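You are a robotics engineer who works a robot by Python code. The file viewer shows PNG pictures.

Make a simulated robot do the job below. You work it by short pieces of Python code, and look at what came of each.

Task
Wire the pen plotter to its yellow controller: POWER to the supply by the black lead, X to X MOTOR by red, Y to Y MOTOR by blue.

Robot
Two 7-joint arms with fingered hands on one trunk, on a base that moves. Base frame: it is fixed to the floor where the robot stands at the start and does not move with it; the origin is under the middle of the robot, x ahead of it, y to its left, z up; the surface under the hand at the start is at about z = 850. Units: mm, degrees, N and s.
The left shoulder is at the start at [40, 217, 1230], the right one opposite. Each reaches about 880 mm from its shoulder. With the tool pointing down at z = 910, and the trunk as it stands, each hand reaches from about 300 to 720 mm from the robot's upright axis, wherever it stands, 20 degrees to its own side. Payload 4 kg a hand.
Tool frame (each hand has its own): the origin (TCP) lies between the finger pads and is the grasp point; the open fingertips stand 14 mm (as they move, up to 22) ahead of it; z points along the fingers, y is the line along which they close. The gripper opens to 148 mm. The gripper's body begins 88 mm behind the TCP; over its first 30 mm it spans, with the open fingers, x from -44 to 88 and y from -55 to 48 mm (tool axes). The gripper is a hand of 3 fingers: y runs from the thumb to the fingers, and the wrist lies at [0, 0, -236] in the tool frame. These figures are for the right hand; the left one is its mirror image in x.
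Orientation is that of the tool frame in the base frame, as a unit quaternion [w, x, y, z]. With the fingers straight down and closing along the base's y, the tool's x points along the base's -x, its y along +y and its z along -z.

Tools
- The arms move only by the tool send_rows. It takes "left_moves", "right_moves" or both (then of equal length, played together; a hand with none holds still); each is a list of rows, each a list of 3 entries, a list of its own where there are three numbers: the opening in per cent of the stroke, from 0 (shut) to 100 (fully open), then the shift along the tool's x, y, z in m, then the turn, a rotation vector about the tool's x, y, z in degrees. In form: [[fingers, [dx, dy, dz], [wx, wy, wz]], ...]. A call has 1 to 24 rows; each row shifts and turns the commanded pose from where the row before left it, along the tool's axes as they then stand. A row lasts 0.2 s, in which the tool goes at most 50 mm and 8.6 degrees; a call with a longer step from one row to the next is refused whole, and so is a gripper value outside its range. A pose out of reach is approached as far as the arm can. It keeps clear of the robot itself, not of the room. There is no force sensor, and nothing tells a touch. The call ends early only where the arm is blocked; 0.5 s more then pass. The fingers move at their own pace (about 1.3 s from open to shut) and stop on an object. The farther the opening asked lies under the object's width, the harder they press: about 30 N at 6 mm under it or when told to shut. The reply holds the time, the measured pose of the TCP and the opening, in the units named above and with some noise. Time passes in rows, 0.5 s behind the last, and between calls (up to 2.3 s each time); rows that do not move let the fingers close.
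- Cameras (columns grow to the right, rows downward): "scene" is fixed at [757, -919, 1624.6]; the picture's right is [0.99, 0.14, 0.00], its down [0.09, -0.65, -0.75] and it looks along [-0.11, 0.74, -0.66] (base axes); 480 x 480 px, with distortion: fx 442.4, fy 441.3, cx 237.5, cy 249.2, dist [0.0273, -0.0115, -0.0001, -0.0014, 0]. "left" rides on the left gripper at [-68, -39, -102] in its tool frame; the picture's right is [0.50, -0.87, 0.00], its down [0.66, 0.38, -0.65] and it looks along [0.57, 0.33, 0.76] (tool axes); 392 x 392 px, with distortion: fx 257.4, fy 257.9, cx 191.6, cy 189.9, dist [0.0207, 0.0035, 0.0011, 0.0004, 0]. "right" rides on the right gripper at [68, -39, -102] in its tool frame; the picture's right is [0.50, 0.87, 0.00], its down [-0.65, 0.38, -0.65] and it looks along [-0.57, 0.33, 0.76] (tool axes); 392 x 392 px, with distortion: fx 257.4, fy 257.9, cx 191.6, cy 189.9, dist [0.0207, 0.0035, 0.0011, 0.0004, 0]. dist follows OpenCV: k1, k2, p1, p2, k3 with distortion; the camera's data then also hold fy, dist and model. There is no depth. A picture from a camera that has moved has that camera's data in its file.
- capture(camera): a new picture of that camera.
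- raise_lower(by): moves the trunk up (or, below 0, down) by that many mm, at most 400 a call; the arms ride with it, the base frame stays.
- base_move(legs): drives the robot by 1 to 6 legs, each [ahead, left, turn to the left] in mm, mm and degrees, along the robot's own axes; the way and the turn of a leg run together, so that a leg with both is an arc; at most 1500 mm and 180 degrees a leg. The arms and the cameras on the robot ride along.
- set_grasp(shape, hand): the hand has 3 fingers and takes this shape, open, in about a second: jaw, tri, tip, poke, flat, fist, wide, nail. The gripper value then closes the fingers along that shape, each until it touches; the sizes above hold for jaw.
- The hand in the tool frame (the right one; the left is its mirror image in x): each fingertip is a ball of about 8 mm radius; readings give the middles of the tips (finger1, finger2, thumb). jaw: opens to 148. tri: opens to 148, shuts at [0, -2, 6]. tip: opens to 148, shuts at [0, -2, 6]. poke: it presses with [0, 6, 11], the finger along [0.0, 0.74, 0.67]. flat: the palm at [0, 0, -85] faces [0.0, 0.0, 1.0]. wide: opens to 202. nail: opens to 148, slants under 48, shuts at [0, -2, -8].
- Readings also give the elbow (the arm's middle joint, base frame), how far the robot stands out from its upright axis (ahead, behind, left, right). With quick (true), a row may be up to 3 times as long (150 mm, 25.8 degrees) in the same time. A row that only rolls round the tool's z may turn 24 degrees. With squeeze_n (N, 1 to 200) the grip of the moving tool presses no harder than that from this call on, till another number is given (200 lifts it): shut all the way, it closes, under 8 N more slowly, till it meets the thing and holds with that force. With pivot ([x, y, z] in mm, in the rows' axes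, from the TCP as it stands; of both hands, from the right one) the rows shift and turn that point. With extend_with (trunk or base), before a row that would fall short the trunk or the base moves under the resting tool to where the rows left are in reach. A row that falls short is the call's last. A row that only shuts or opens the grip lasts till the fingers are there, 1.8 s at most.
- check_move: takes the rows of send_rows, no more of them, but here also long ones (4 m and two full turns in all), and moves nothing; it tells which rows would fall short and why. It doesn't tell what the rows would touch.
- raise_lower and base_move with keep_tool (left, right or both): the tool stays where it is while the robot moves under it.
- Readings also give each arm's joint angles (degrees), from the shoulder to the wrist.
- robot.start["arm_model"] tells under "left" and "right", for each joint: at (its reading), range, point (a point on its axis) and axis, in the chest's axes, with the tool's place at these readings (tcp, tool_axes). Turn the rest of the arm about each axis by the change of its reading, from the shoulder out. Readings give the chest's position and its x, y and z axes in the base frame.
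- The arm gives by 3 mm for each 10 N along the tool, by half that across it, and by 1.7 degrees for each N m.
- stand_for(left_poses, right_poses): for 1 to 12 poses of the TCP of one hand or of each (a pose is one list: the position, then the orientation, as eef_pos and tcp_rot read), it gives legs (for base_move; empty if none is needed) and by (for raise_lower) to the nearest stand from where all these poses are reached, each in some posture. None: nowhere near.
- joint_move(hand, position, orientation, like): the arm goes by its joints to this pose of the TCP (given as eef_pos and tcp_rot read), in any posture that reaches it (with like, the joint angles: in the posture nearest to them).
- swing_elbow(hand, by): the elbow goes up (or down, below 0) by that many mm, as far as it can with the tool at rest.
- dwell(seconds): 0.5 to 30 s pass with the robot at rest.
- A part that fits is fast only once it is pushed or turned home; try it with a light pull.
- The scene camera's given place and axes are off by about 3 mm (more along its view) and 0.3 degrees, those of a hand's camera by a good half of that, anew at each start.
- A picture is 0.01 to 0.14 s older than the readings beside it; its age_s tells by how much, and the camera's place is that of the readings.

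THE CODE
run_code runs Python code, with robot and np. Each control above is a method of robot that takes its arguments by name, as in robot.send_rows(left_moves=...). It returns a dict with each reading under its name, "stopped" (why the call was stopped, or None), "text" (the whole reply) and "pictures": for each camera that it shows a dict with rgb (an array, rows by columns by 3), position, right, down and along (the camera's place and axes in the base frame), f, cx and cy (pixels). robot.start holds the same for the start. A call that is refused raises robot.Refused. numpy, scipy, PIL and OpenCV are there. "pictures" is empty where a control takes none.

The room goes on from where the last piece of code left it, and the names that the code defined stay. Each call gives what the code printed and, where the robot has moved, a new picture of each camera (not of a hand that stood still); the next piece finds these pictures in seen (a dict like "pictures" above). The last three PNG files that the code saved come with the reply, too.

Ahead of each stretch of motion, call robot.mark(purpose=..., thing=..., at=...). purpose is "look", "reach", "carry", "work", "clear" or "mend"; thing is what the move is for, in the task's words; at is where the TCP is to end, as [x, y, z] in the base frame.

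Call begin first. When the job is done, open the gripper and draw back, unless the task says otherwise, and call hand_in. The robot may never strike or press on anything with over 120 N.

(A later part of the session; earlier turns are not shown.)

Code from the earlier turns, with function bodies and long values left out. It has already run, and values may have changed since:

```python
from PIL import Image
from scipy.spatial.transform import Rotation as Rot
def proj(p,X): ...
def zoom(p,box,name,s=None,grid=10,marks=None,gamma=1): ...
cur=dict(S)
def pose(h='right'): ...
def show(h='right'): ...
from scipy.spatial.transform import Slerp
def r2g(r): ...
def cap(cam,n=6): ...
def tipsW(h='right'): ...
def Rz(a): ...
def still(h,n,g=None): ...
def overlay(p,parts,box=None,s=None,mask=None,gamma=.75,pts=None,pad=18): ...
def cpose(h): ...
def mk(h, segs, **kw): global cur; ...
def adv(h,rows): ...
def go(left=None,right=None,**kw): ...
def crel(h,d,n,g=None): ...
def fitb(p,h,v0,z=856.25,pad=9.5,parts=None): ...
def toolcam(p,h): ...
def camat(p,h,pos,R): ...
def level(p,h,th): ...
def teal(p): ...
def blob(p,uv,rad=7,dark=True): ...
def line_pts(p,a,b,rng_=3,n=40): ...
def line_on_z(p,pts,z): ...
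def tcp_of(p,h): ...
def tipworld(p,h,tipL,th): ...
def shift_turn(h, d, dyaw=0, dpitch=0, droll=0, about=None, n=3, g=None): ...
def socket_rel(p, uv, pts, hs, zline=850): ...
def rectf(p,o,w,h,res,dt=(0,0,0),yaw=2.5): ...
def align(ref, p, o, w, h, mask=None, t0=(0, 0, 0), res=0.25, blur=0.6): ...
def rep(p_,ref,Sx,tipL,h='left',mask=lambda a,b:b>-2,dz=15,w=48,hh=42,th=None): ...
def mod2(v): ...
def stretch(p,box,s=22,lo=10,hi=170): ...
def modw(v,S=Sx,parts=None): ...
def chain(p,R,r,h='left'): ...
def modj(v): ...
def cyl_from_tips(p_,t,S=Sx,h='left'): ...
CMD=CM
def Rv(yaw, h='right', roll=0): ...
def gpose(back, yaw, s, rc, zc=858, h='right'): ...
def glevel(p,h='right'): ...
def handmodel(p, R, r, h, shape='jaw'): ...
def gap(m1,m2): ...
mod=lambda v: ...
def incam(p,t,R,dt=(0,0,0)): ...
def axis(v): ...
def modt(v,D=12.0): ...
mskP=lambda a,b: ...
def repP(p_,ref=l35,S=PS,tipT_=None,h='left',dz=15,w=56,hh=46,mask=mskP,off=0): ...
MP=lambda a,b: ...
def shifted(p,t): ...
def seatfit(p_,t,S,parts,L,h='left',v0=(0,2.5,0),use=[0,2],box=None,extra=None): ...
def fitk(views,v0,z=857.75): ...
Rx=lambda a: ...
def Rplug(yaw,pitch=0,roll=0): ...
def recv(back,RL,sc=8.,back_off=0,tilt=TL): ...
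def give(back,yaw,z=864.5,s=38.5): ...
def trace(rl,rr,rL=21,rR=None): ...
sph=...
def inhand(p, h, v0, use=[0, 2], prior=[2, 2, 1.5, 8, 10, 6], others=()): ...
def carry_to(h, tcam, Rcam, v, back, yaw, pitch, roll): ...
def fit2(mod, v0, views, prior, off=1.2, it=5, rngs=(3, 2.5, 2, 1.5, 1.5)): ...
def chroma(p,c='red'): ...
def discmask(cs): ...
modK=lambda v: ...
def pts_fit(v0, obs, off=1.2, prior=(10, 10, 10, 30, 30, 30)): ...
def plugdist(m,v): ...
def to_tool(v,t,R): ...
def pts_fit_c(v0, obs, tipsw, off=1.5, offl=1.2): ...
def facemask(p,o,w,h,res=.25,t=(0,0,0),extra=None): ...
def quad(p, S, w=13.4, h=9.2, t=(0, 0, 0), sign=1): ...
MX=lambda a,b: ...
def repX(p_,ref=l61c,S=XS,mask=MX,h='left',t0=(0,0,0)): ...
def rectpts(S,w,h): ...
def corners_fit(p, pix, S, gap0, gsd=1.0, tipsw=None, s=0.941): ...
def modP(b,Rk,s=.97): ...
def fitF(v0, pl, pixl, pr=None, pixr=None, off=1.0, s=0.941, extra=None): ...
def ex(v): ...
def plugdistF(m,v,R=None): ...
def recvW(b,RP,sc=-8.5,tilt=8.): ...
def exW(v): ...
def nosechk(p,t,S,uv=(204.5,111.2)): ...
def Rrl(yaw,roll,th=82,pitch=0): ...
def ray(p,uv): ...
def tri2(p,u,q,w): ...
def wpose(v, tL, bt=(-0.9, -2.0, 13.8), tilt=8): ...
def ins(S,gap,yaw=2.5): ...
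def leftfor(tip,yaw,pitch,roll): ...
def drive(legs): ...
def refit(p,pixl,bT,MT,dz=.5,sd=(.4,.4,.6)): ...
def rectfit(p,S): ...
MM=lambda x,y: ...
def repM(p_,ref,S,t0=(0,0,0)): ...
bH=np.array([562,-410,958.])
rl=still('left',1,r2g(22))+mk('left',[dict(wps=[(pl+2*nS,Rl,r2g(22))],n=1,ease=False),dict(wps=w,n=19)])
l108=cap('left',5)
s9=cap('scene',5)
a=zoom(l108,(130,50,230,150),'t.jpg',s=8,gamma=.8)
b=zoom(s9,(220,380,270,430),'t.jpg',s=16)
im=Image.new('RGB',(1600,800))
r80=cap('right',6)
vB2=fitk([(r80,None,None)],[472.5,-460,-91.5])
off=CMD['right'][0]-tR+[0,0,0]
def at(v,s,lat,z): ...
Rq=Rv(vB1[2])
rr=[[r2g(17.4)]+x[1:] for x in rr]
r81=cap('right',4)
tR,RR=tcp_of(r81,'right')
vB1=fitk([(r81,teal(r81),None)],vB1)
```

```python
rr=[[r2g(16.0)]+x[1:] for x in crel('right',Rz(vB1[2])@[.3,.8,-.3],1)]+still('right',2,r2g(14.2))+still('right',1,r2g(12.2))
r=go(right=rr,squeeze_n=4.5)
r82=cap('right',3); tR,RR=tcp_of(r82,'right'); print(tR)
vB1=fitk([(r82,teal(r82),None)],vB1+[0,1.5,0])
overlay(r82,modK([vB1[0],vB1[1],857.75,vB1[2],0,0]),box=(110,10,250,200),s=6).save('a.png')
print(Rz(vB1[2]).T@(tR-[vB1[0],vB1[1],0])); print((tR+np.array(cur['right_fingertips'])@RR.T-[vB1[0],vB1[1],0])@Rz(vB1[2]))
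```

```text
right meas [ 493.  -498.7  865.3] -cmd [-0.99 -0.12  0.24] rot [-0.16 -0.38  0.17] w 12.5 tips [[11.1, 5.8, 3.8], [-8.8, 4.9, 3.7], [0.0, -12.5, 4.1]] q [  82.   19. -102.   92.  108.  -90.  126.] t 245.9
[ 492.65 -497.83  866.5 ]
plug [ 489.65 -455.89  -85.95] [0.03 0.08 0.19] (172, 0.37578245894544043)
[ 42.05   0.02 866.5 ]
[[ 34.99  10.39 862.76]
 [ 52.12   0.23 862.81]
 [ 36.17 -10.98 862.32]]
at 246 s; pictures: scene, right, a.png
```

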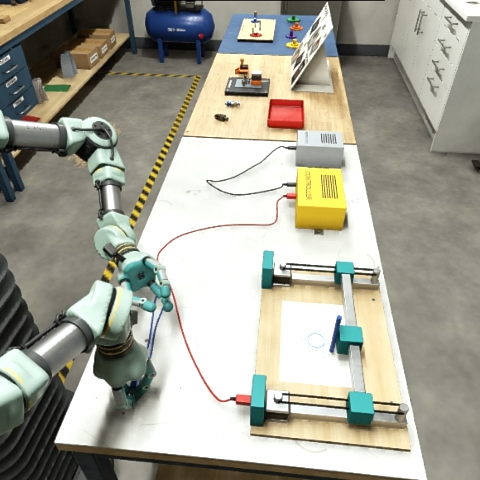

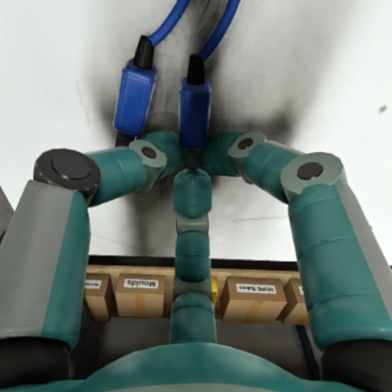

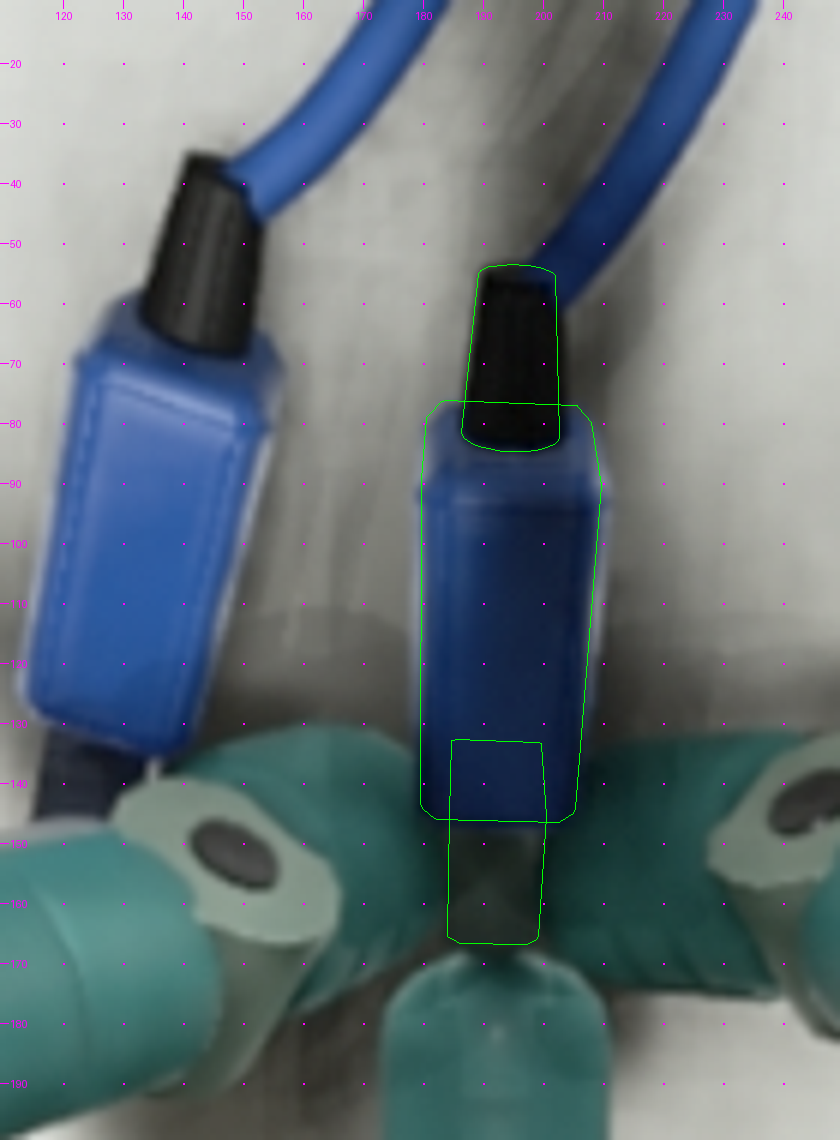

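```python
robot.mark(purpose='carry',thing='blue lead plug to the left hand',at=[586,-446,964])
rows=[]
for dz in (1.5,2.5,3.5,4.5,5.5,6.5,6): rows+=crel('right',[0,0,dz],1)
r=go(right=rows,squeeze_n=4.5)
r83=cap('right',3); l110=cap('left',3)
tR,RR=tcp_of(r83,'right')
vP=inhand(r83,'right',[vB1[0],vB1[1],880,vB1[2],12,0],prior=[3,3,6,8,15,6])
a=overlay(r83,modK(vP),box=(150,40,240,190),s=7); b=zoom(l110,(290,60,392,190),'t.jpg',s=8,gamma=.8)
im=Image.new('RGB',(1450,1050)); im.paste(a,(0,0)); im.paste(b,(630,0)); im.save('a.png')
print((tipsW('right')-pose('right')[0]+tR-vP[:3])@Rplug(*vP[3:]))
```

```text
right meas [ 492.6 -497.4  897.1] -cmd [-1.39  1.18  2.04] rot [-0.16 -0.38  0.17] w 11.8 tips [[11.1, 5.8, 3.8], [-7.6, 4.4, 3.7], [0.0, -12.5, 4.1]] q [  86.   19. -102.   94.  112.  -92.  127.] t 247.8
plug [ 491.72 -455.72  883.79  -87.03   10.58    1.51] [0.07 0.14 0.67 0.25 2.29 0.76] (179, 0.41934238238170685)
[[ 35.24  10.54   3.43]
 [ 51.05   0.79   0.83]
 [ 36.8  -10.81   3.26]]
at 248 s; pictures: scene, right, a.png
```

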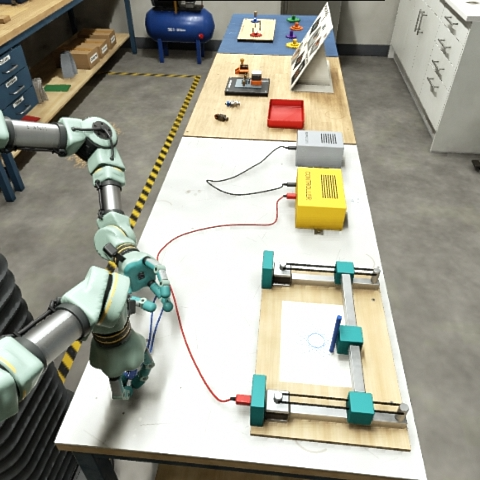

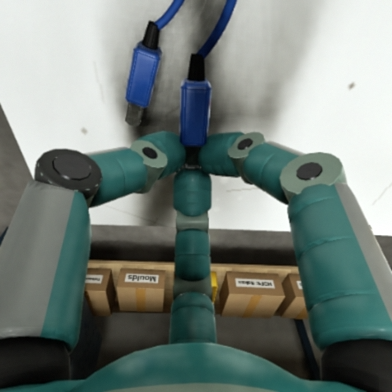

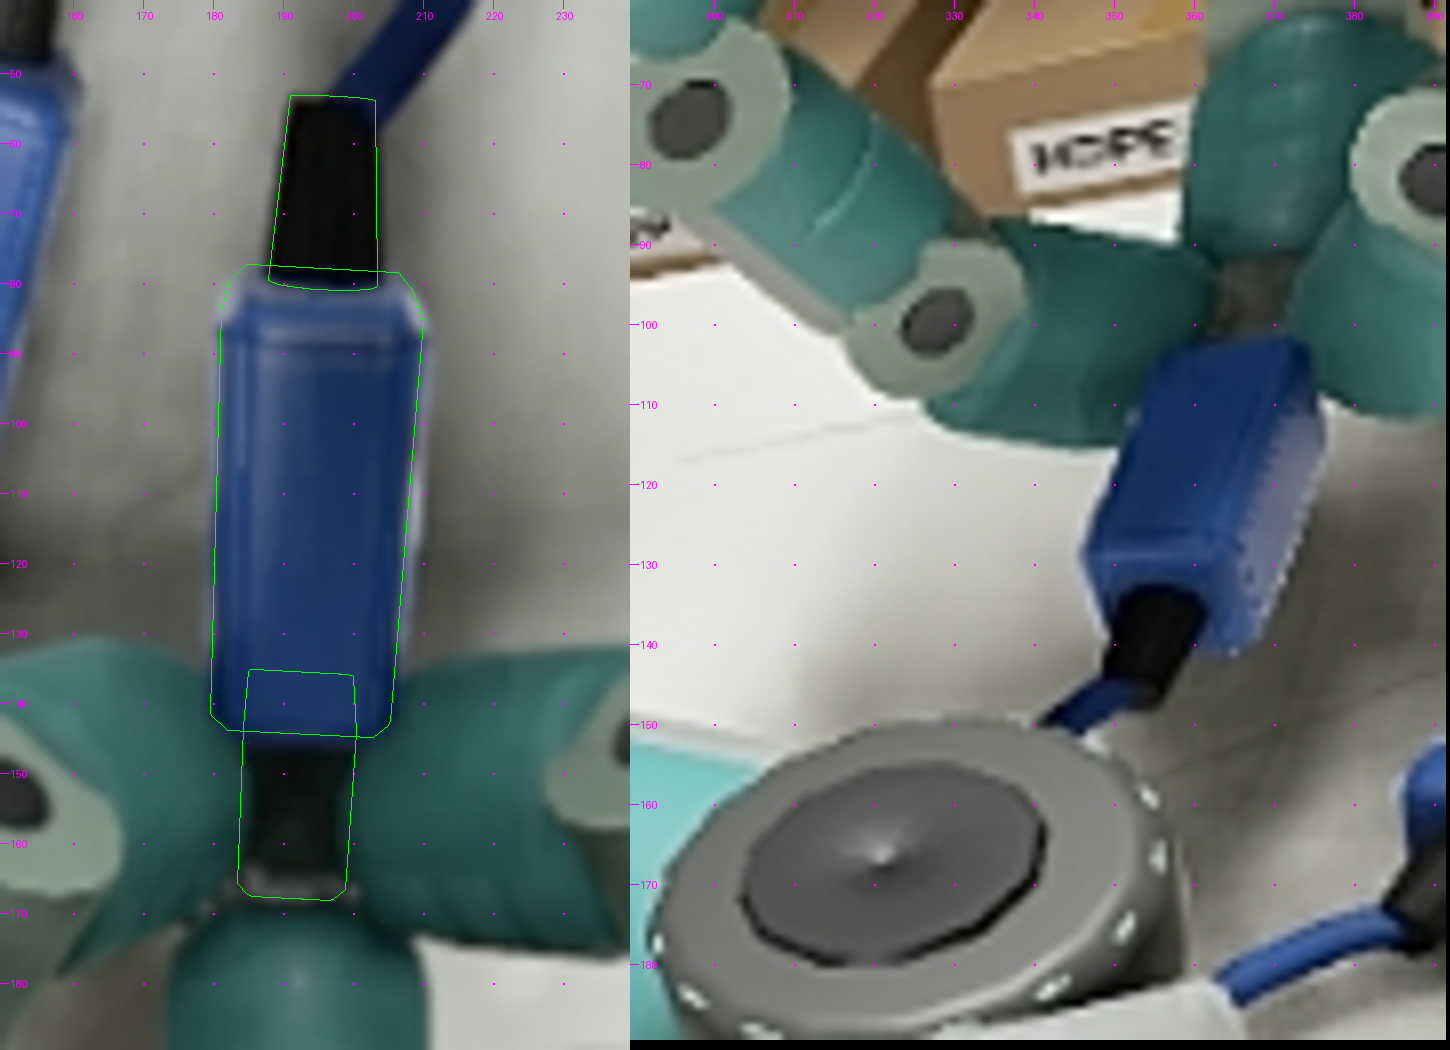

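```python
pH,RH_=carry_to('right',tR,RR,vP,bH,-56,1,0)
pH=pH+(CMD['right'][0]-tR)
p,R=cpose('right')
rr=mk('right',[[(p+(pH-p)*[.35,.2,.62],Slerp([0,1],Rot.from_matrix([R,RH_]))(.4).as_matrix(),None),(pH,RH_,None)]],n=10)+still('right',2)
pW2,RW2=recvW(bH,Rplug(-56,2,90),sc=-8.5-24,tilt=8)
rl=still('left',7)+mk('left',[[(pW2,RW2,r2g(19))]],n=5)
print(pH, robot.check_move(left_moves=rl,right_moves=rr)['text'])
trace(rl,rr)
```

```text
[ 586.26 -447.09  962.2 ] every row is in reach
left fingertips at the last pose, as now bent (base frame): [[552.0, -376.0, 974.0], [552.0, -377.0, 940.0], [530.0, -396.0, 957.0]]
right fingertips at the last pose, as now bent (base frame): [[589.0, -435.0, 960.0], [589.0, -453.0, 958.0], [572.0, -447.0, 960.0]]
[ 514. -341.  955.] [ 498. -498.  902.] [(('th0', 'cam'), np.float64(55.2))] low 885.0 887.0
[ 514. -341.  955.] [ 507. -496.  915.] [(('th0', 'cam'), np.float64(66.2))] low 885.0 900.0
[ 514. -341.  955.] [ 516. -492.  927.] [(('th0', 'cam'), np.float64(76.1))] low 885.0 912.0
[ 514. -341.  955.] [ 525. -489.  936.] [(('th0', 'cam'), np.float64(84.4))] low 885.0 920.0
[ 514. -341.  955.] [ 535. -484.  943.] [(('f10', 'cam'), np.float64(89.3))] low 885.0 927.0
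[ 514. -341.  955.] [ 546. -478.  949.] [(('f10', 'cam'), np.float64(93.1))] low 885.0 933.0
[ 514. -341.  955.] [ 557. -470.  955.] [(('f10', 'cam'), np.float64(96.5))] low 885.0 938.0
[ 517. -345.  955.] [ 568. -462.  959.] [(('f10', 'f12'), np.float64(90.0))] low 885.0 943.0
[ 524. -355.  956.] [ 580. -452.  962.] [(('th0', 'th0'), np.float64(77.8))] low 885.0 945.0
[ 530. -364.  956.] [ 586. -447.  962.] [(('th0', 'th0'), np.float64(65.9))] low 886.0 945.0
[ 537. -374.  956.] [ 586. -447.  962.] [(('th0', 'th0'), np.float64(54.5))] low 886.0 945.0
[ 540. -379.  957.] [ 586. -447.  962.] [(('th0', 'th0'), np.float64(48.8))] low 887.0 945.0
at 248 s; pictures: scene
```

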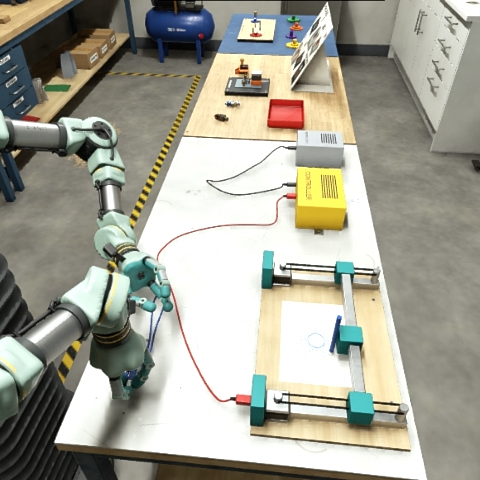

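```python
r=go(left=rl,right=rr)
r84=cap('right',3); l111=cap('left',3)
tR,RR=tcp_of(r84,'right')
vP=inhand(r84,'right',[562,-410,958,-56,1,0],prior=[3,3,3,8,10,6])
a=overlay(r84,modK(vP),box=(150,40,240,190),s=7); b=zoom(l111,(170,85,250,175),'t.jpg',s=11,gamma=.8)
im=Image.new('RGB',(1510,1050)); im.paste(a,(0,0)); im.paste(b,(630,0)); im.save('a.png')
```

```text
left meas [ 542.2 -379.6  957.4] -cmd [ 2.38 -0.98  0.74] rot [ 0.01 -0.18  0.28] w 23.3 tips [[-17.2, 9.2, 5.8], [16.9, 10.7, 5.9], [0.6, -19.1, 5.9]] q [  58.   46. -101.  107.  -70.  -40. -119.] t 250.6
right meas [ 586.  -445.1  962.4] -cmd [-0.26  1.99  0.2 ] rot [-0.26 -0.25  0.03] w 11.8 tips [[10.2, 6.1, 5.4], [-7.6, 4.4, 3.7], [0.0, -12.5, 4.1]] q [  86.    6.  -89.   55.  129. -106.   75.] t 250.6
plug [ 562.2  -410.58  952.78  -55.48    2.48    0.53] [0.06 0.08 0.61 0.19 1.54 0.51] (177, 0.2878595765990976)
at 251 s; pictures: scene, right, left, a.png
```

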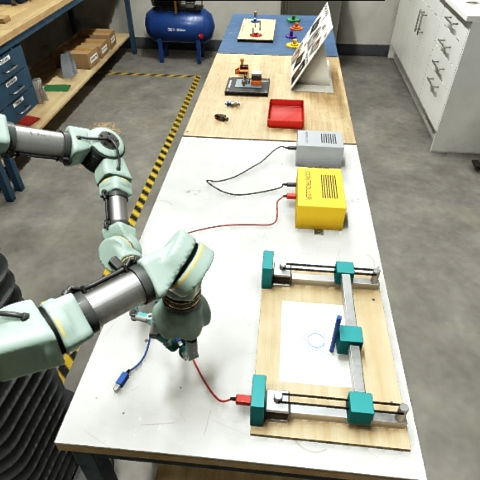

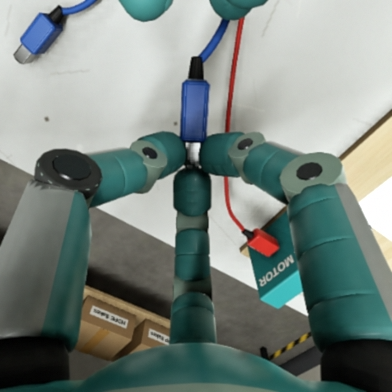

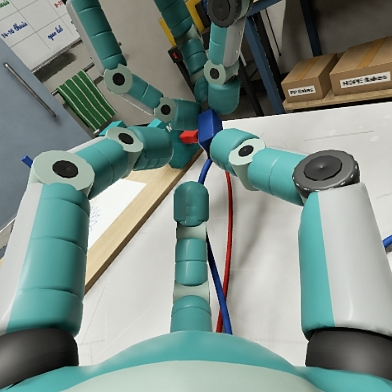

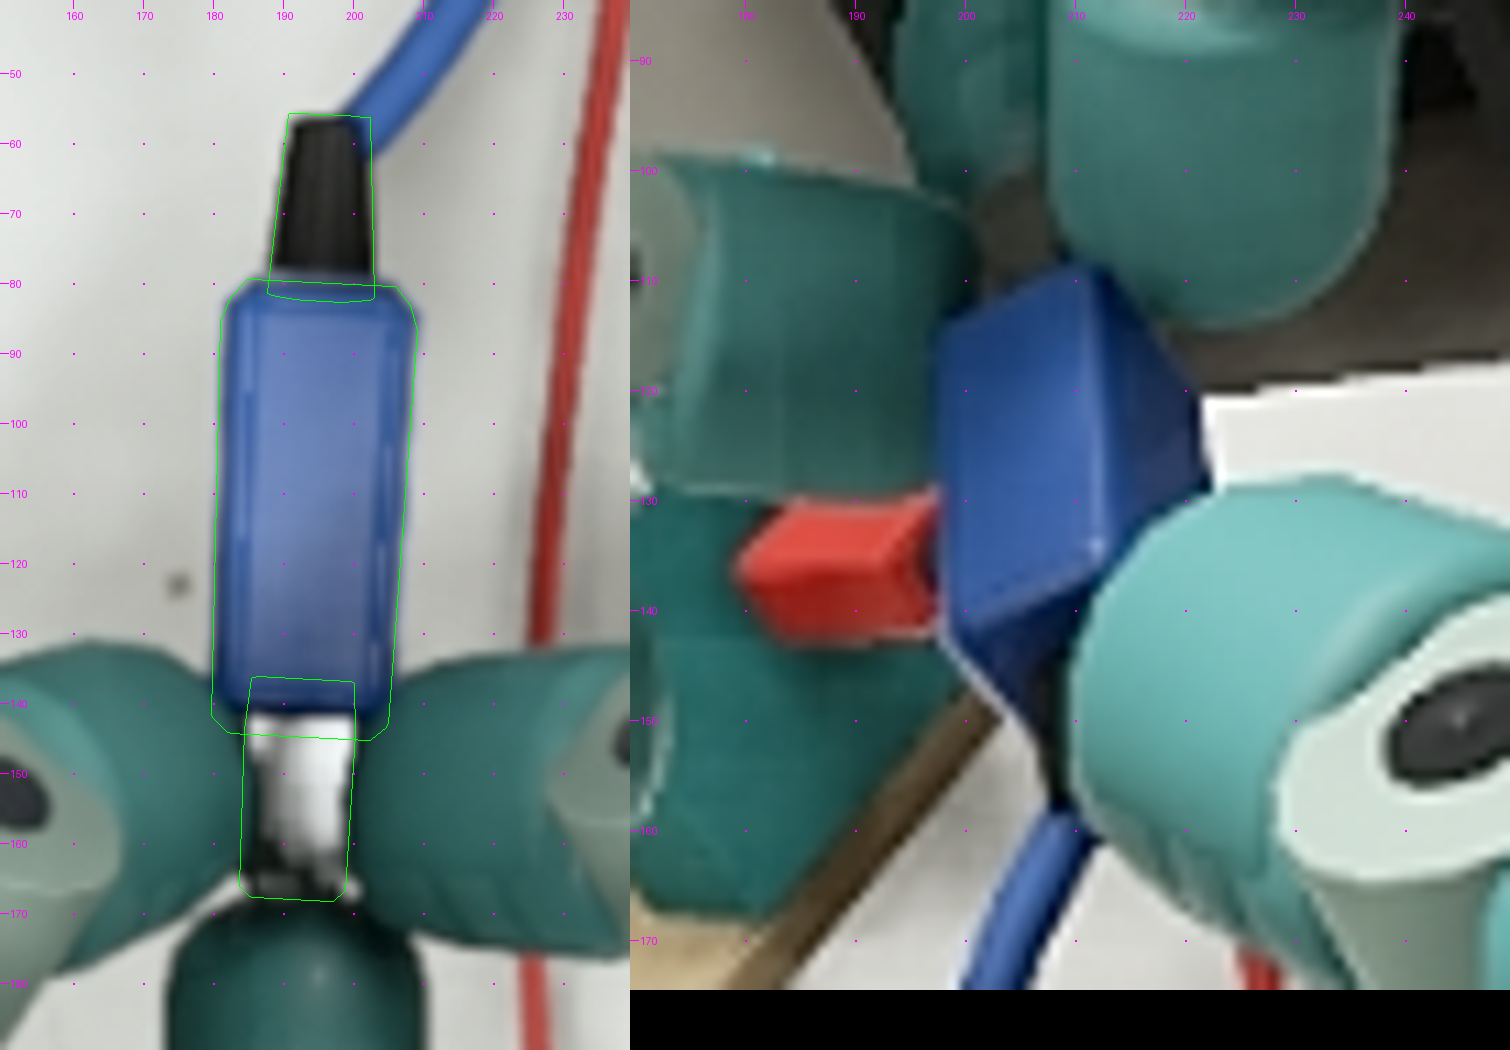

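```python
tL,RLc=tcp_of(l111,'left')
pixl={'fTL':(211.5,108),'fBL':(197.9,113.8),'fTR':(221.6,120.4),'bTL':(213,135),'bBL':(197.5,141.8)}
pixr={'bTL':(181.5,78.8),'bBL':(209.4,79.8),'fTL':(180.4,141.2),'fBL':(205.3,141.6),'rel':(196.9,55.9)}
v,tr=fitF([562,-410,950,-55,10,90],l111,pixl,r84,pixr,off=.8,s=1.0)
print(RLc.T@(v[:3]-tL), RLc.T@Rplug(*v[3:])[:,0])
print((tR+tr+np.array(cur['right_fingertips'])@RR.T-v[:3])@Rplug(*v[3:]))
for nm in ('bTL','bBL','fTL','fBL'):
    X,d=tri2(l111,pixl[nm],r84,pixr[nm]); print(nm,RLc.T@(X-tL),X,d)
TW=tL+np.array(cur['left_fingertips'])@RLc.T
a=overlay(shifted(r84,tr),modP(v[:3],Rplug(*v[3:6]),.99)+[c+8.8*sph for c in TW],box=(110,0,270,175),s=6); b=overlay(l111,modP(v[:3],Rplug(*v[3:6]),.99),box=(170,85,250,175),s=11)
im=Image.new('RGB',(1840,1050)); im.paste(a,(0,0)); im.paste(b,(960,0)); im.save('a.png')
```

```text
plug [ 562.08 -411.39  946.28  -55.73   14.51   88.17   -0.3    -0.35   -0.78] sd [0.72 0.56 0.48 0.63 0.91 1.61] res [ 0.2 -2.  -1.1  0.4  0.4  1.5  0.3 -0.3 -0.3  0.3  1.3  0.3 -0.8  0.7
  0.3 -1.3 -0.7 -0.7 -0.5  0.7 -0.4 -0.4 -1. ]
[11.7  -7.23 38.03] [-0.22 -0.13  0.97]
[[ 35.86   2.18 -10.47]
 [ 50.38  -2.42  -0.94]
 [ 37.03   2.96  10.74]]
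bTL [  4.27 -12.24  35.87] [ 556.77 -412.94  953.65] [-0.2  -0.29  0.03]
bBL [ 4.65 -1.46 37.76] [ 566.04 -407.12  953.3 ] [ 0.6   0.93 -0.01]
fTL [ -0.05 -15.18  62.52] [ 572.37 -434.53  958.92] [-0.38 -0.51  0.11]
fBL [-0.41 -5.11 64.04] [ 580.85 -428.9   959.3 ] [ 0.66  0.95 -0.09]
at 251 s; pictures: a.png
```

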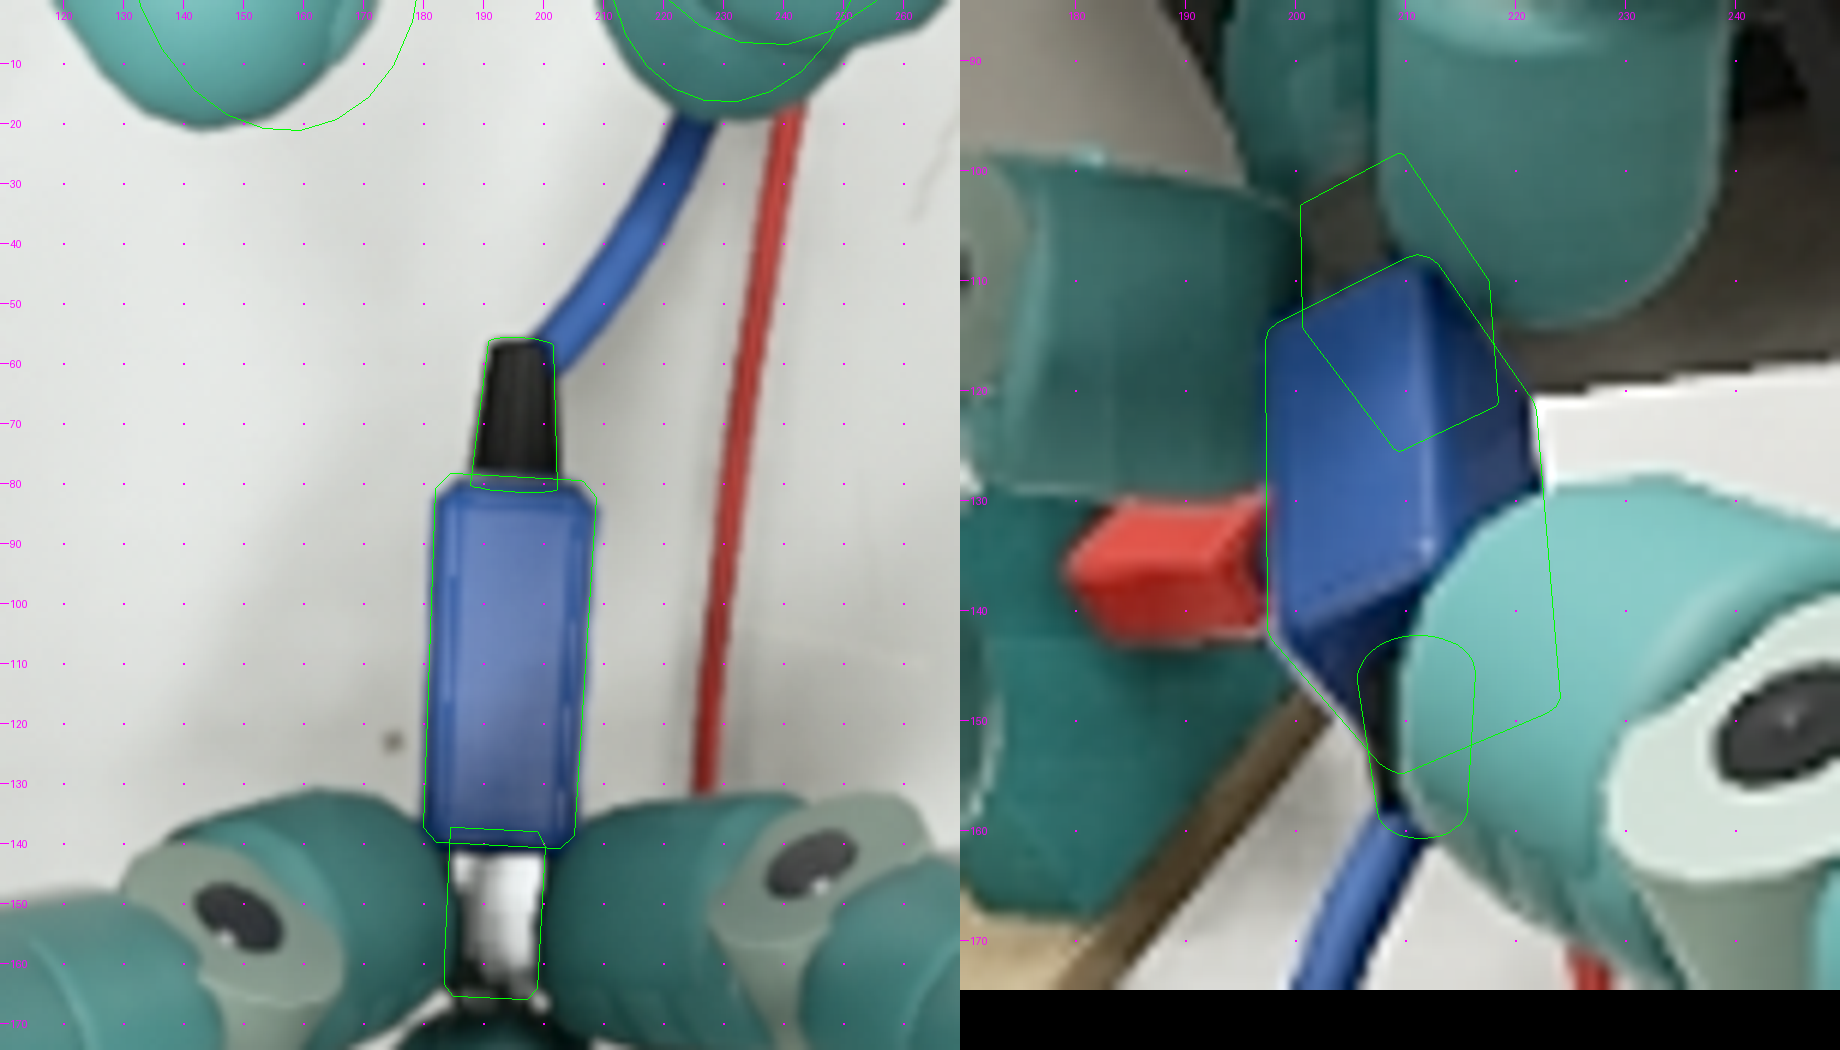

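```python
p,R=cpose('right'); Rp0=Rplug(*v[3:6]); piv=v[:3]+36*Rp0[:,0]
Rp1=Rplug(-55.7,3,89); Q=Rp1@Rp0.T
offR=p-(tR+tr)
pR1=piv+Q@(tR+tr-piv)+offR; vv=np.r_[piv-36*Rp1[:,0],-55.7,3.5,89.5]; print(vv)
pG,RG=wpose(vv,tL,bt=(0.3,-1.0,13.6)); print(pG,CMD['left'][0])
rr=mk('right',[[(pR1,Q@R,None)]],n=4)+still('right',3)
rl=still('left',2)+mk('left',[[(pG-10*Rp1[:,0],RG,r2g(19)),(pG,RG,r2g(17.4))]],n=5)
print(robot.check_move(left_moves=rl,right_moves=rr)['text']); trace(rl,rr)
robot.mark(purpose='reach',thing='blue lead plug (hand over)',at=[float(x) for x in pG])
r=go(left=rl,right=rr)
r85=cap('right',2); l112=cap('left',2)
a=zoom(r85,(140,20,250,170),'t.jpg',s=7,gamma=.8); b=zoom(l112,(160,100,240,190),'t.jpg',s=11,gamma=.7)
im=Image.new('RGB',(1650,1050)); im.paste(a,(0,0)); im.paste(b,(770,0)); im.save('a.png')
```

```text
[ 561.45 -410.49  953.42  -55.7     3.5    89.5 ]
[ 551.17 -400.36  952.94] [ 539.82 -378.62  956.66]
every row is in reach
left fingertips at the last pose, as now bent (base frame): [[563.0, -397.0, 971.0], [564.0, -399.0, 937.0], [542.0, -417.0, 954.0]]
right fingertips at the last pose, as now bent (base frame): [[589.0, -435.0, 959.0], [589.0, -452.0, 955.0], [572.0, -447.0, 959.0]]
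[ 540. -379.  957.] [ 586. -447.  962.] [(('th0', 'th0'), np.float64(49.2))] low 887.0 945.0
[ 540. -379.  957.] [ 587. -448.  961.] [(('th0', 'th0'), np.float64(50.0))] low 887.0 944.0
[ 541. -381.  955.] [ 587. -448.  961.] [(('th0', 'th0'), np.float64(47.8))] low 884.0 943.0
[ 543. -387.  953.] [ 587. -448.  961.] [(('th0', 'th0'), np.float64(42.3))] low 879.0 942.0
[ 546. -393.  952.] [ 587. -448.  961.] [(('th0', 'th0'), np.float64(36.5))] low 876.0 942.0
[ 549. -398.  953.] [ 587. -448.  961.] [(('th0', 'th0'), np.float64(30.4))] low 877.0 942.0
[ 551. -400.  953.] [ 587. -448.  961.] [(('th0', 'th0'), np.float64(27.1))] low 877.0 942.0
left meas [ 552.2 -401.2  951.3] -cmd [ 1.03 -0.84 -1.64] rot [ 0.13 -0.11 -0.04] w 18.8 tips [[-16.2, 9.6, 6.5], [15.7, 10.5, 5.5], [0.3, -17.2, 5.8]] q [  57.   42.  -99.  103.  -70.  -40. -118.] t 252.6
right meas [ 586.3 -447.7  961.1] -cmd [-0.54  0.35  0.31] rot [-0.04 -0.09 -0.17] w 9.8 tips [[9.4, 5.7, 4.7], [-6.6, 4.0, 3.8], [-0.2, -11.6, 5.2]] q [  83.    7.  -83.   48.  136. -107.   67.] t 252.6
at 253 s; pictures: scene, right, left, a.png
```

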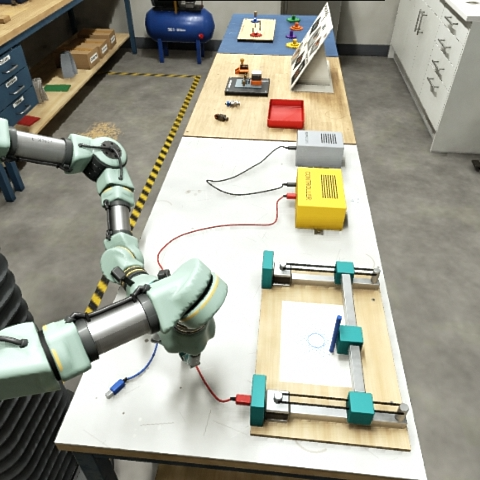

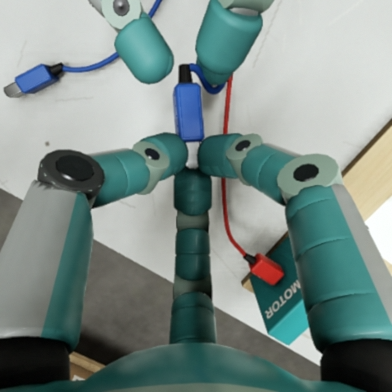

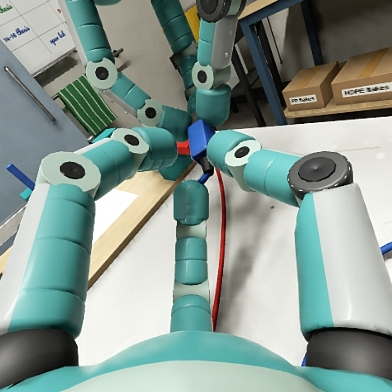

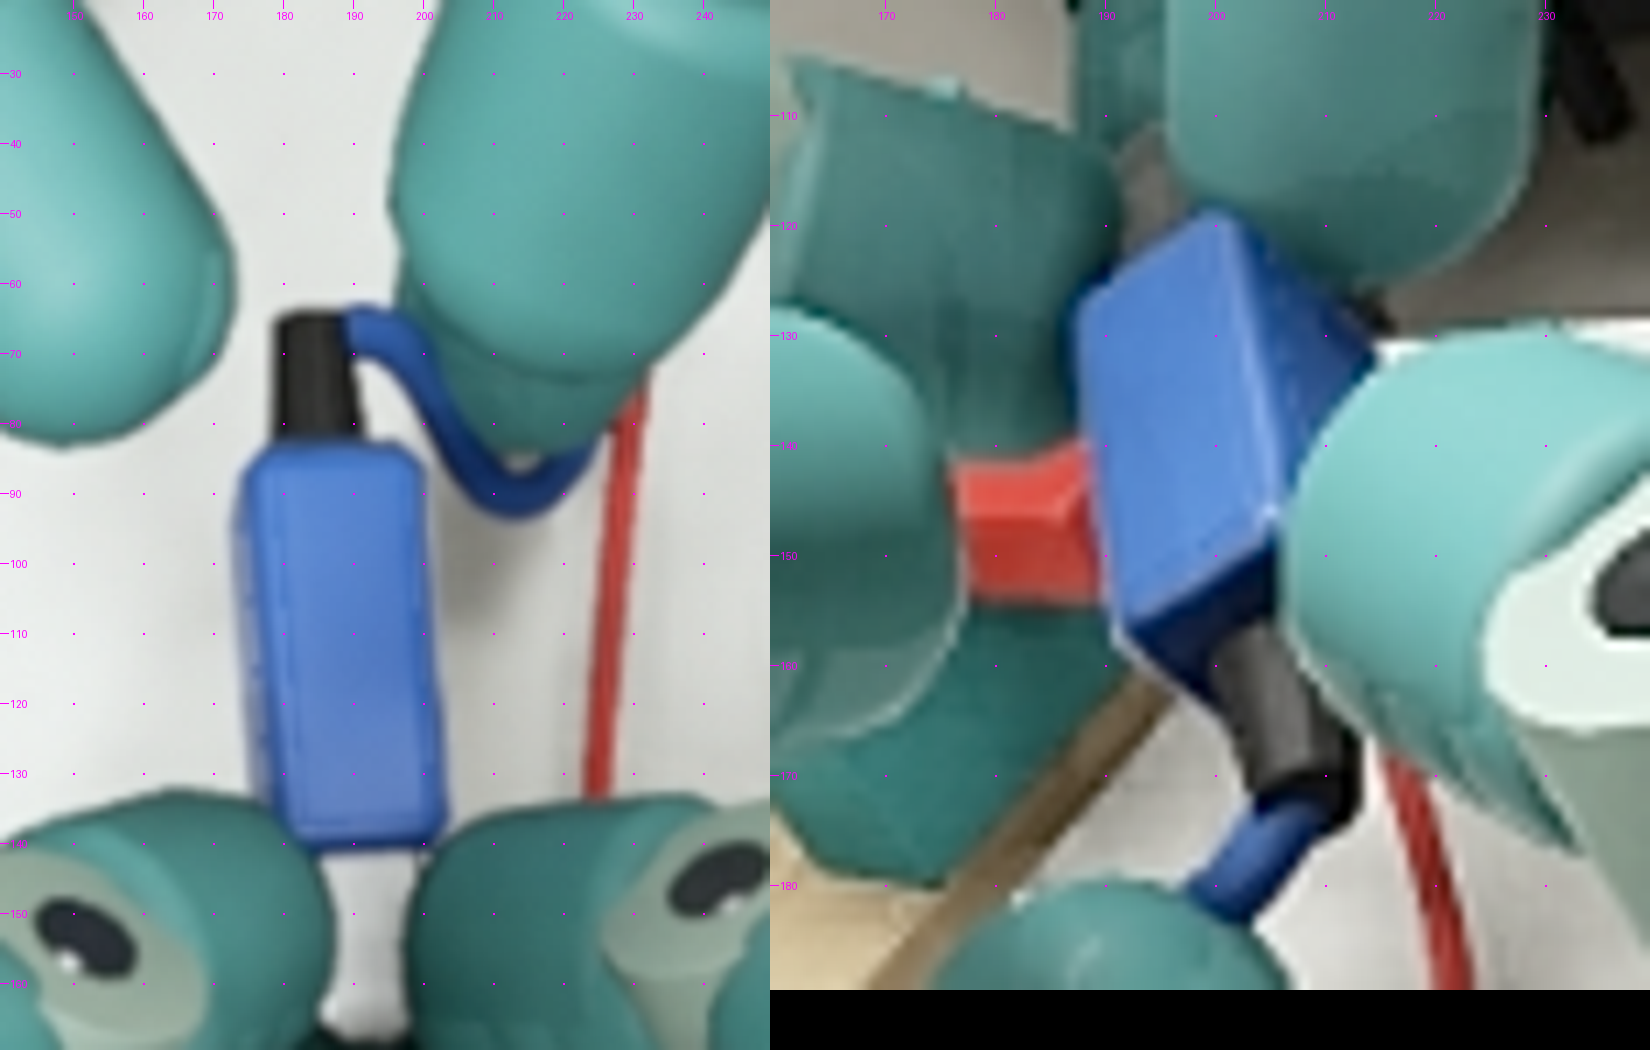

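```python
tL,RLc=tcp_of(l112,'left'); tR,RR=tcp_of(r85,'right')
pixl={'fTL':(200.6,118.1),'fBL':(187.7,127.2),'fTR':(215,132.2),'bTL':(205.1,146.8),'bBL':(190.9,157.7),'rel':(208.4,172.7)}
pixr={'bTL':(174.6,82.6),'bBL':(199.8,82.6),'fTL':(179.5,140.6),'fBL':(203.4,139.9),'rel':(184,64.5)}
v,tr=fitF([562,-410,945,-50,20,85],l112,pixl,r85,pixr,off=.8,s=1.0)
print(RLc.T@(v[:3]-tL), RLc.T@Rplug(*v[3:])[:,0])
print('right tips',(tR+tr+np.array(cur['right_fingertips'])@RR.T-v[:3])@Rplug(*v[3:]))
print('left tips',(tL+np.array(cur['left_fingertips'])@RLc.T-v[:3])@Rplug(v[3],0,0))
zoom(l111,(150,120,300,345),'a.png',s=4,gamma=.7); zoom(r84,(100,0,280,100),'b.png',s=6,gamma=.8)
```

```text
plug [ 558.64 -417.06  947.5   -48.79   13.44   78.99   -0.23   -0.93   -0.45] sd [0.68 0.48 0.43 0.56 0.77 1.41] res [ 0.8 -1.1 -1.4  1.3  1.  -0.1  1.1 -0.2 -1.9 -0.  -0.3  0.5  0.8  0.5
 -0.7  0.1  0.3 -0.2 -0.6 -0.8 -0.6  0.8 -0.3 -1.2 -0.6]
[ 5.21 -6.03 15.25] [-0.17 -0.02  0.98]
right tips [[37.19  4.95 -9.51]
 [47.7  -3.43 -0.63]
 [35.2   1.18  9.81]]
left tips [[-10.27  15.76  20.63]
 [ -9.34  16.24 -11.29]
 [ -9.56 -11.25   4.48]]
at 253 s; pictures: a.png, b.png
```

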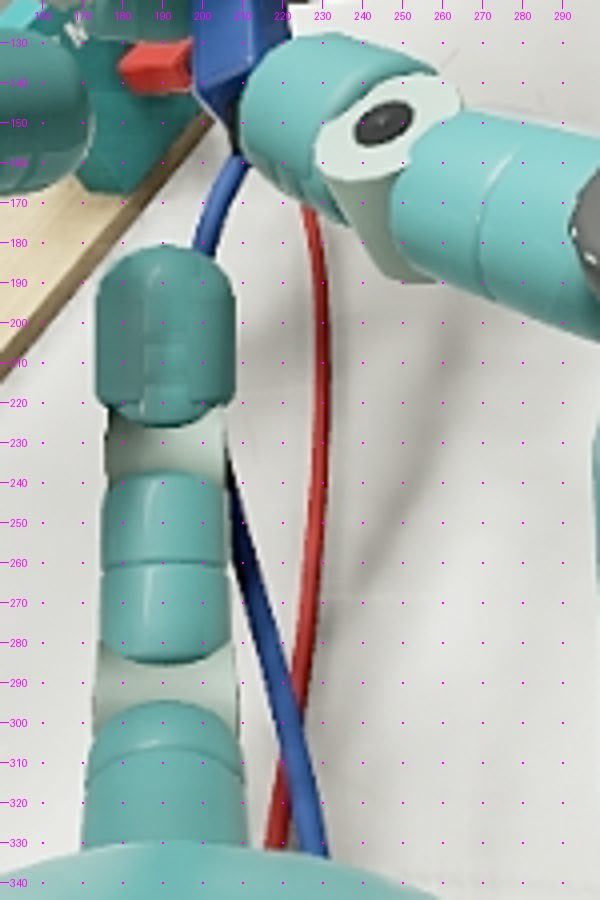

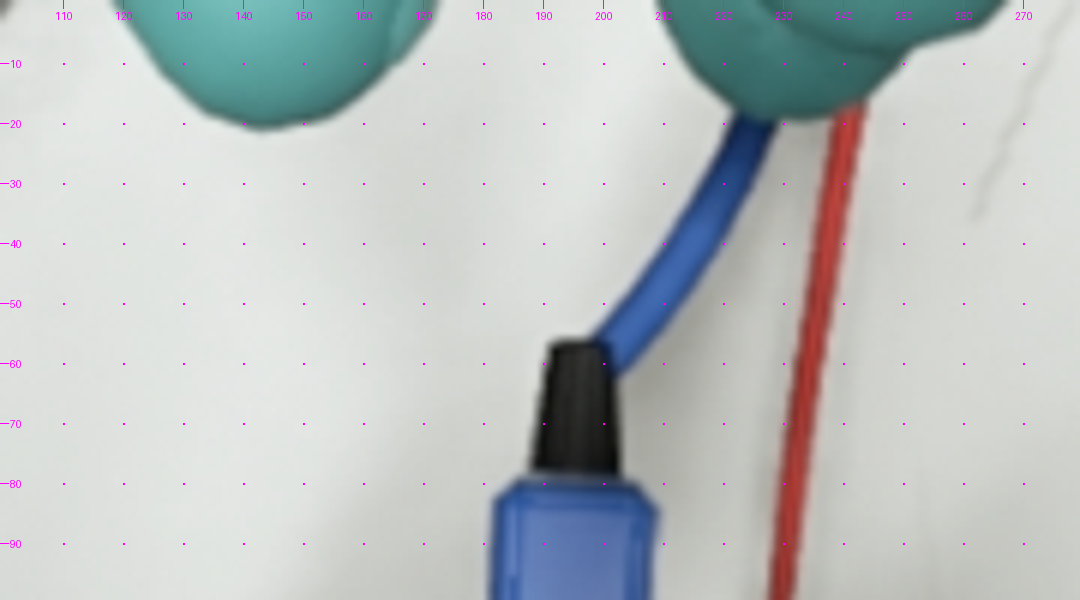

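```python
robot.mark(purpose='mend',thing='blue lead: free the cord from the fingertip',at=[552,-391,960])
pl,Rl=cpose('left'); F=Rz(-55)
rl=mk('left',[[(pl+F@[-5,2.5,4],Rl,r2g(20)),(pl+F@[-8,5,8],Rl,r2g(22))]],n=3,ease=False)
r=go(left=rl)
r86=cap('right',2); l113=cap('left',2)
a=zoom(r86,(140,20,250,170),'t.jpg',s=7,gamma=.8); b=zoom(l113,(160,100,250,205),'t.jpg',s=10,gamma=.7)
im=Image.new('RGB',(1670,1050)); im.paste(a,(0,0)); im.paste(b,(770,0)); im.save('a.png'); show('right')
```

```text
left meas [ 550.8 -392.6  961.3] -cmd [ 0.13 -1.67  0.36] rot [-0.11 -0.27 -0.22] w 28.5 tips [[-18.7, 10.4, 5.7], [20.4, 11.1, 4.4], [0.1, -22.2, 6.6]] q [  57.   44.  -99.  104.  -71.  -40. -117.] t 253.8
right [ 586.4 -445.1  961. ] q [83.1, 7.1, -83.0, 48.5, 135.8, -107.0, 67.0] w 9.1 tips [[8.1, 6.3, 5.0], [-8.0, 4.8, 5.0], [-0.2, -11.6, 5.2]] elbow [399.2, -673.8, 1191.5] base [-4.3, -438.0, -0.6] t 253.8
at 254 s; pictures: scene, left, a.png
```

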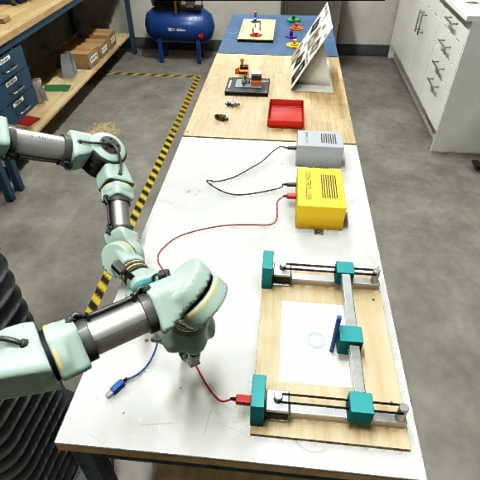

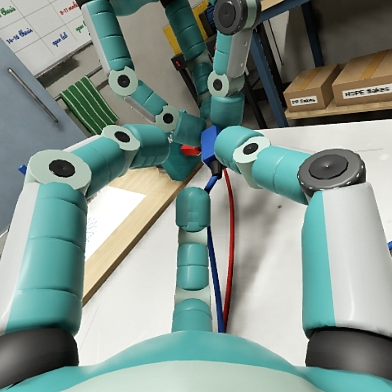

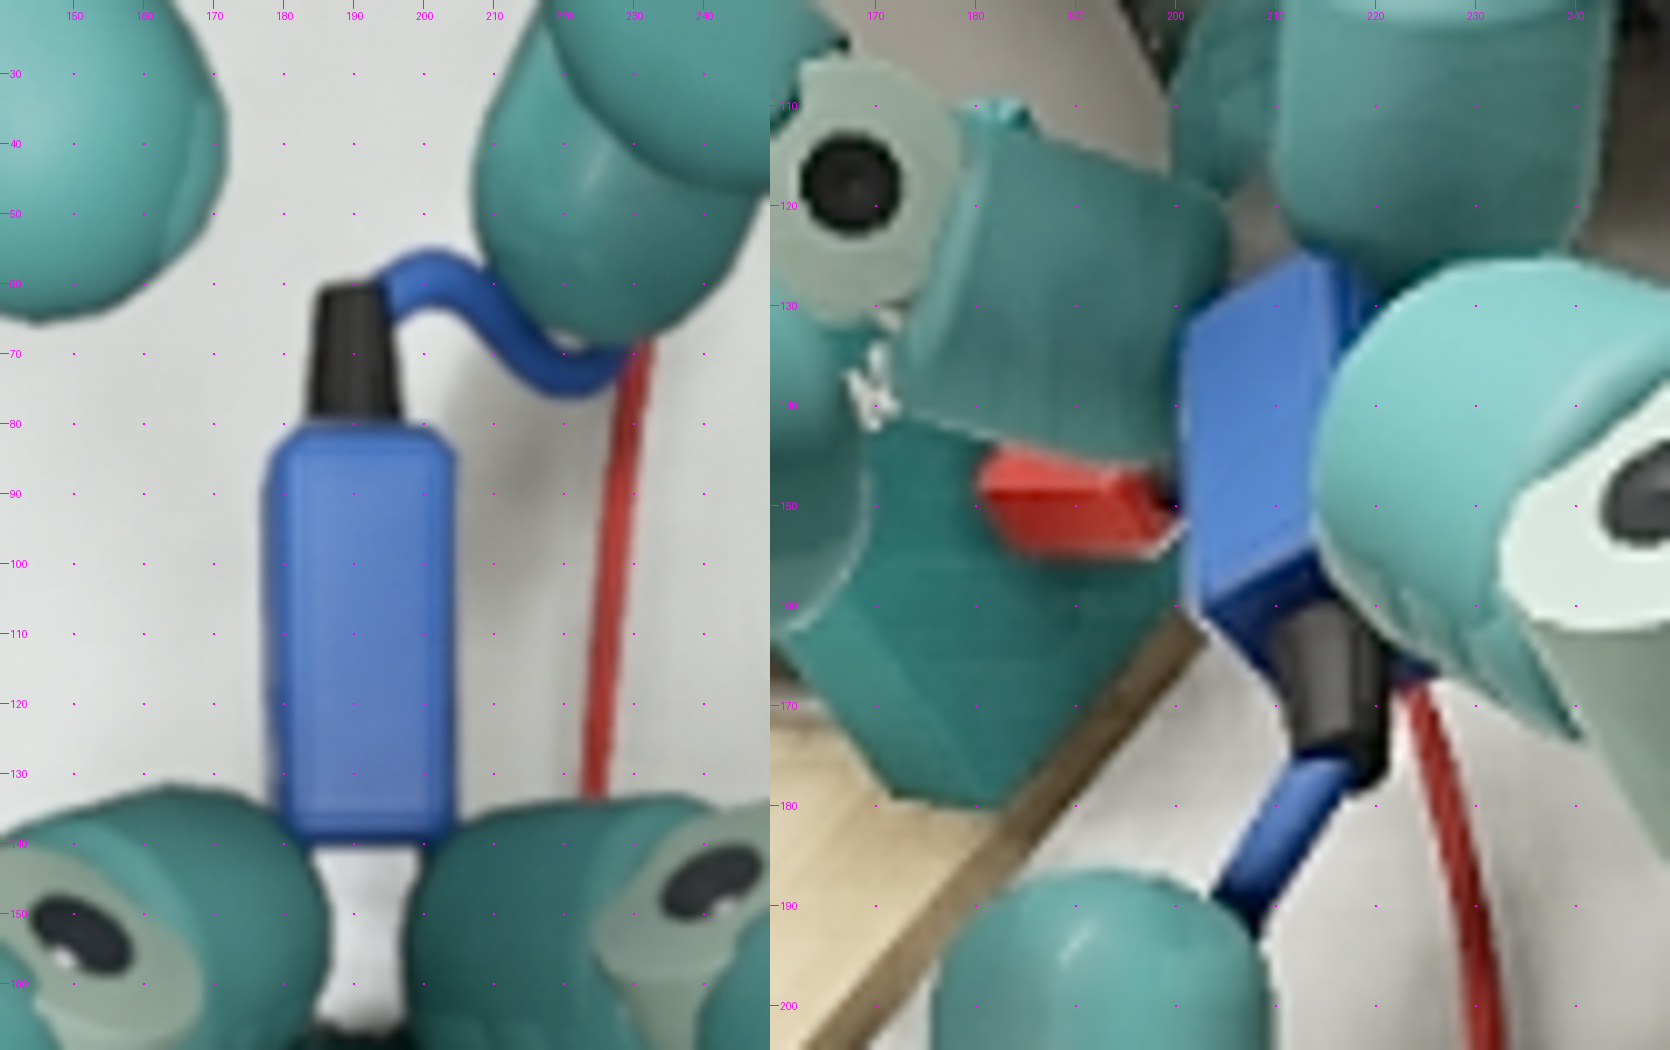

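```python
tL,RLc=tcp_of(l113,'left'); tR,RR=tcp_of(r86,'right')
pixl={'fTL':(214.3,124.2),'fBL':(200.2,131.5),'bBL':(201.3,160.5),'rel':(217.3,175.3)}
pixr={'bTL':(178.3,80),'bBL':(204.5,80),'fTL':(180.5,139.8),'fBL':(204.5,139.8),'rel':(189.5,60)}
v,tr=fitF(v,l113,pixl,r86,pixr,off=.8,s=1.0)
Fy=Rz(v[3])
print('right tips',(tR+tr+np.array(cur['right_fingertips'])@RR.T-v[:3])@Rplug(*v[3:]))
print('left tips',(tL+np.array(cur['left_fingertips'])@RLc.T-v[:3])@Fy)
pts=[(202,58.5),(209,62),(214,68),(220,73),(227,71)]
mk_=[]
for u in pts:
    o,d=ray(shifted(r86,tr),u); Xs=[o+d*(z-o[2])/d[2] for z in (950,940,930,920,910,900,890)]; mk_+=list(proj(l113,Xs)); print(u,[((X-v[:3])@Fy).round() for X in Xs[::2]])
zoom(l113,(165,150,265,270),'a.png',s=9,gamma=.7,marks=mk_)
s10=cap('scene',4); zoom(s10,(90,280,230,410),'b.png',s=7)
```

```text
plug [ 559.56 -412.39  947.38  -51.91   10.23   83.31   -1.39   -1.33   -0.87] sd [0.71 0.52 0.53 0.73 1.12 2.73] res [ 0.4 -0.7 -0.5  1.4 -1.  -0.9 -0.5  0.6  0.7  0.4 -1.2  0.6  0.1 -1.
 -0.6 -1.4 -0.5  1.3 -1.7 -1.7 -1.1]
right tips [[38.52  3.81 -9.4 ]
 [49.59 -4.16 -0.73]
 [36.53  2.2  10.16]]
left tips [[-19.2   17.48  31.62]
 [-18.1   17.68  -7.49]
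 [-14.82 -15.17  13.4 ]]
(202, 58.5) [array([-10.,   6.,   3.]), array([-13.,   7., -17.]), array([-15.,   8., -37.]), array([-18.,   9., -57.])]
(209, 62) [array([-9.,  9.,  3.]), array([-11.,  11., -17.]), array([-13.,  12., -37.]), array([-16.,  13., -57.])]
(214, 68) [array([-6., 12.,  3.]), array([ -8.,  13., -17.]), array([-10.,  15., -37.]), array([-12.,  17., -57.])]
(220, 73) [array([-4., 15.,  3.]), array([ -6.,  17., -17.]), array([ -7.,  19., -37.]), array([ -9.,  21., -57.])]
(227, 71) [array([-5., 18.,  3.]), array([ -7.,  21., -17.]), array([ -8.,  23., -37.]), array([-10.,  26., -57.])]
at 254 s; pictures: a.png, b.png
```

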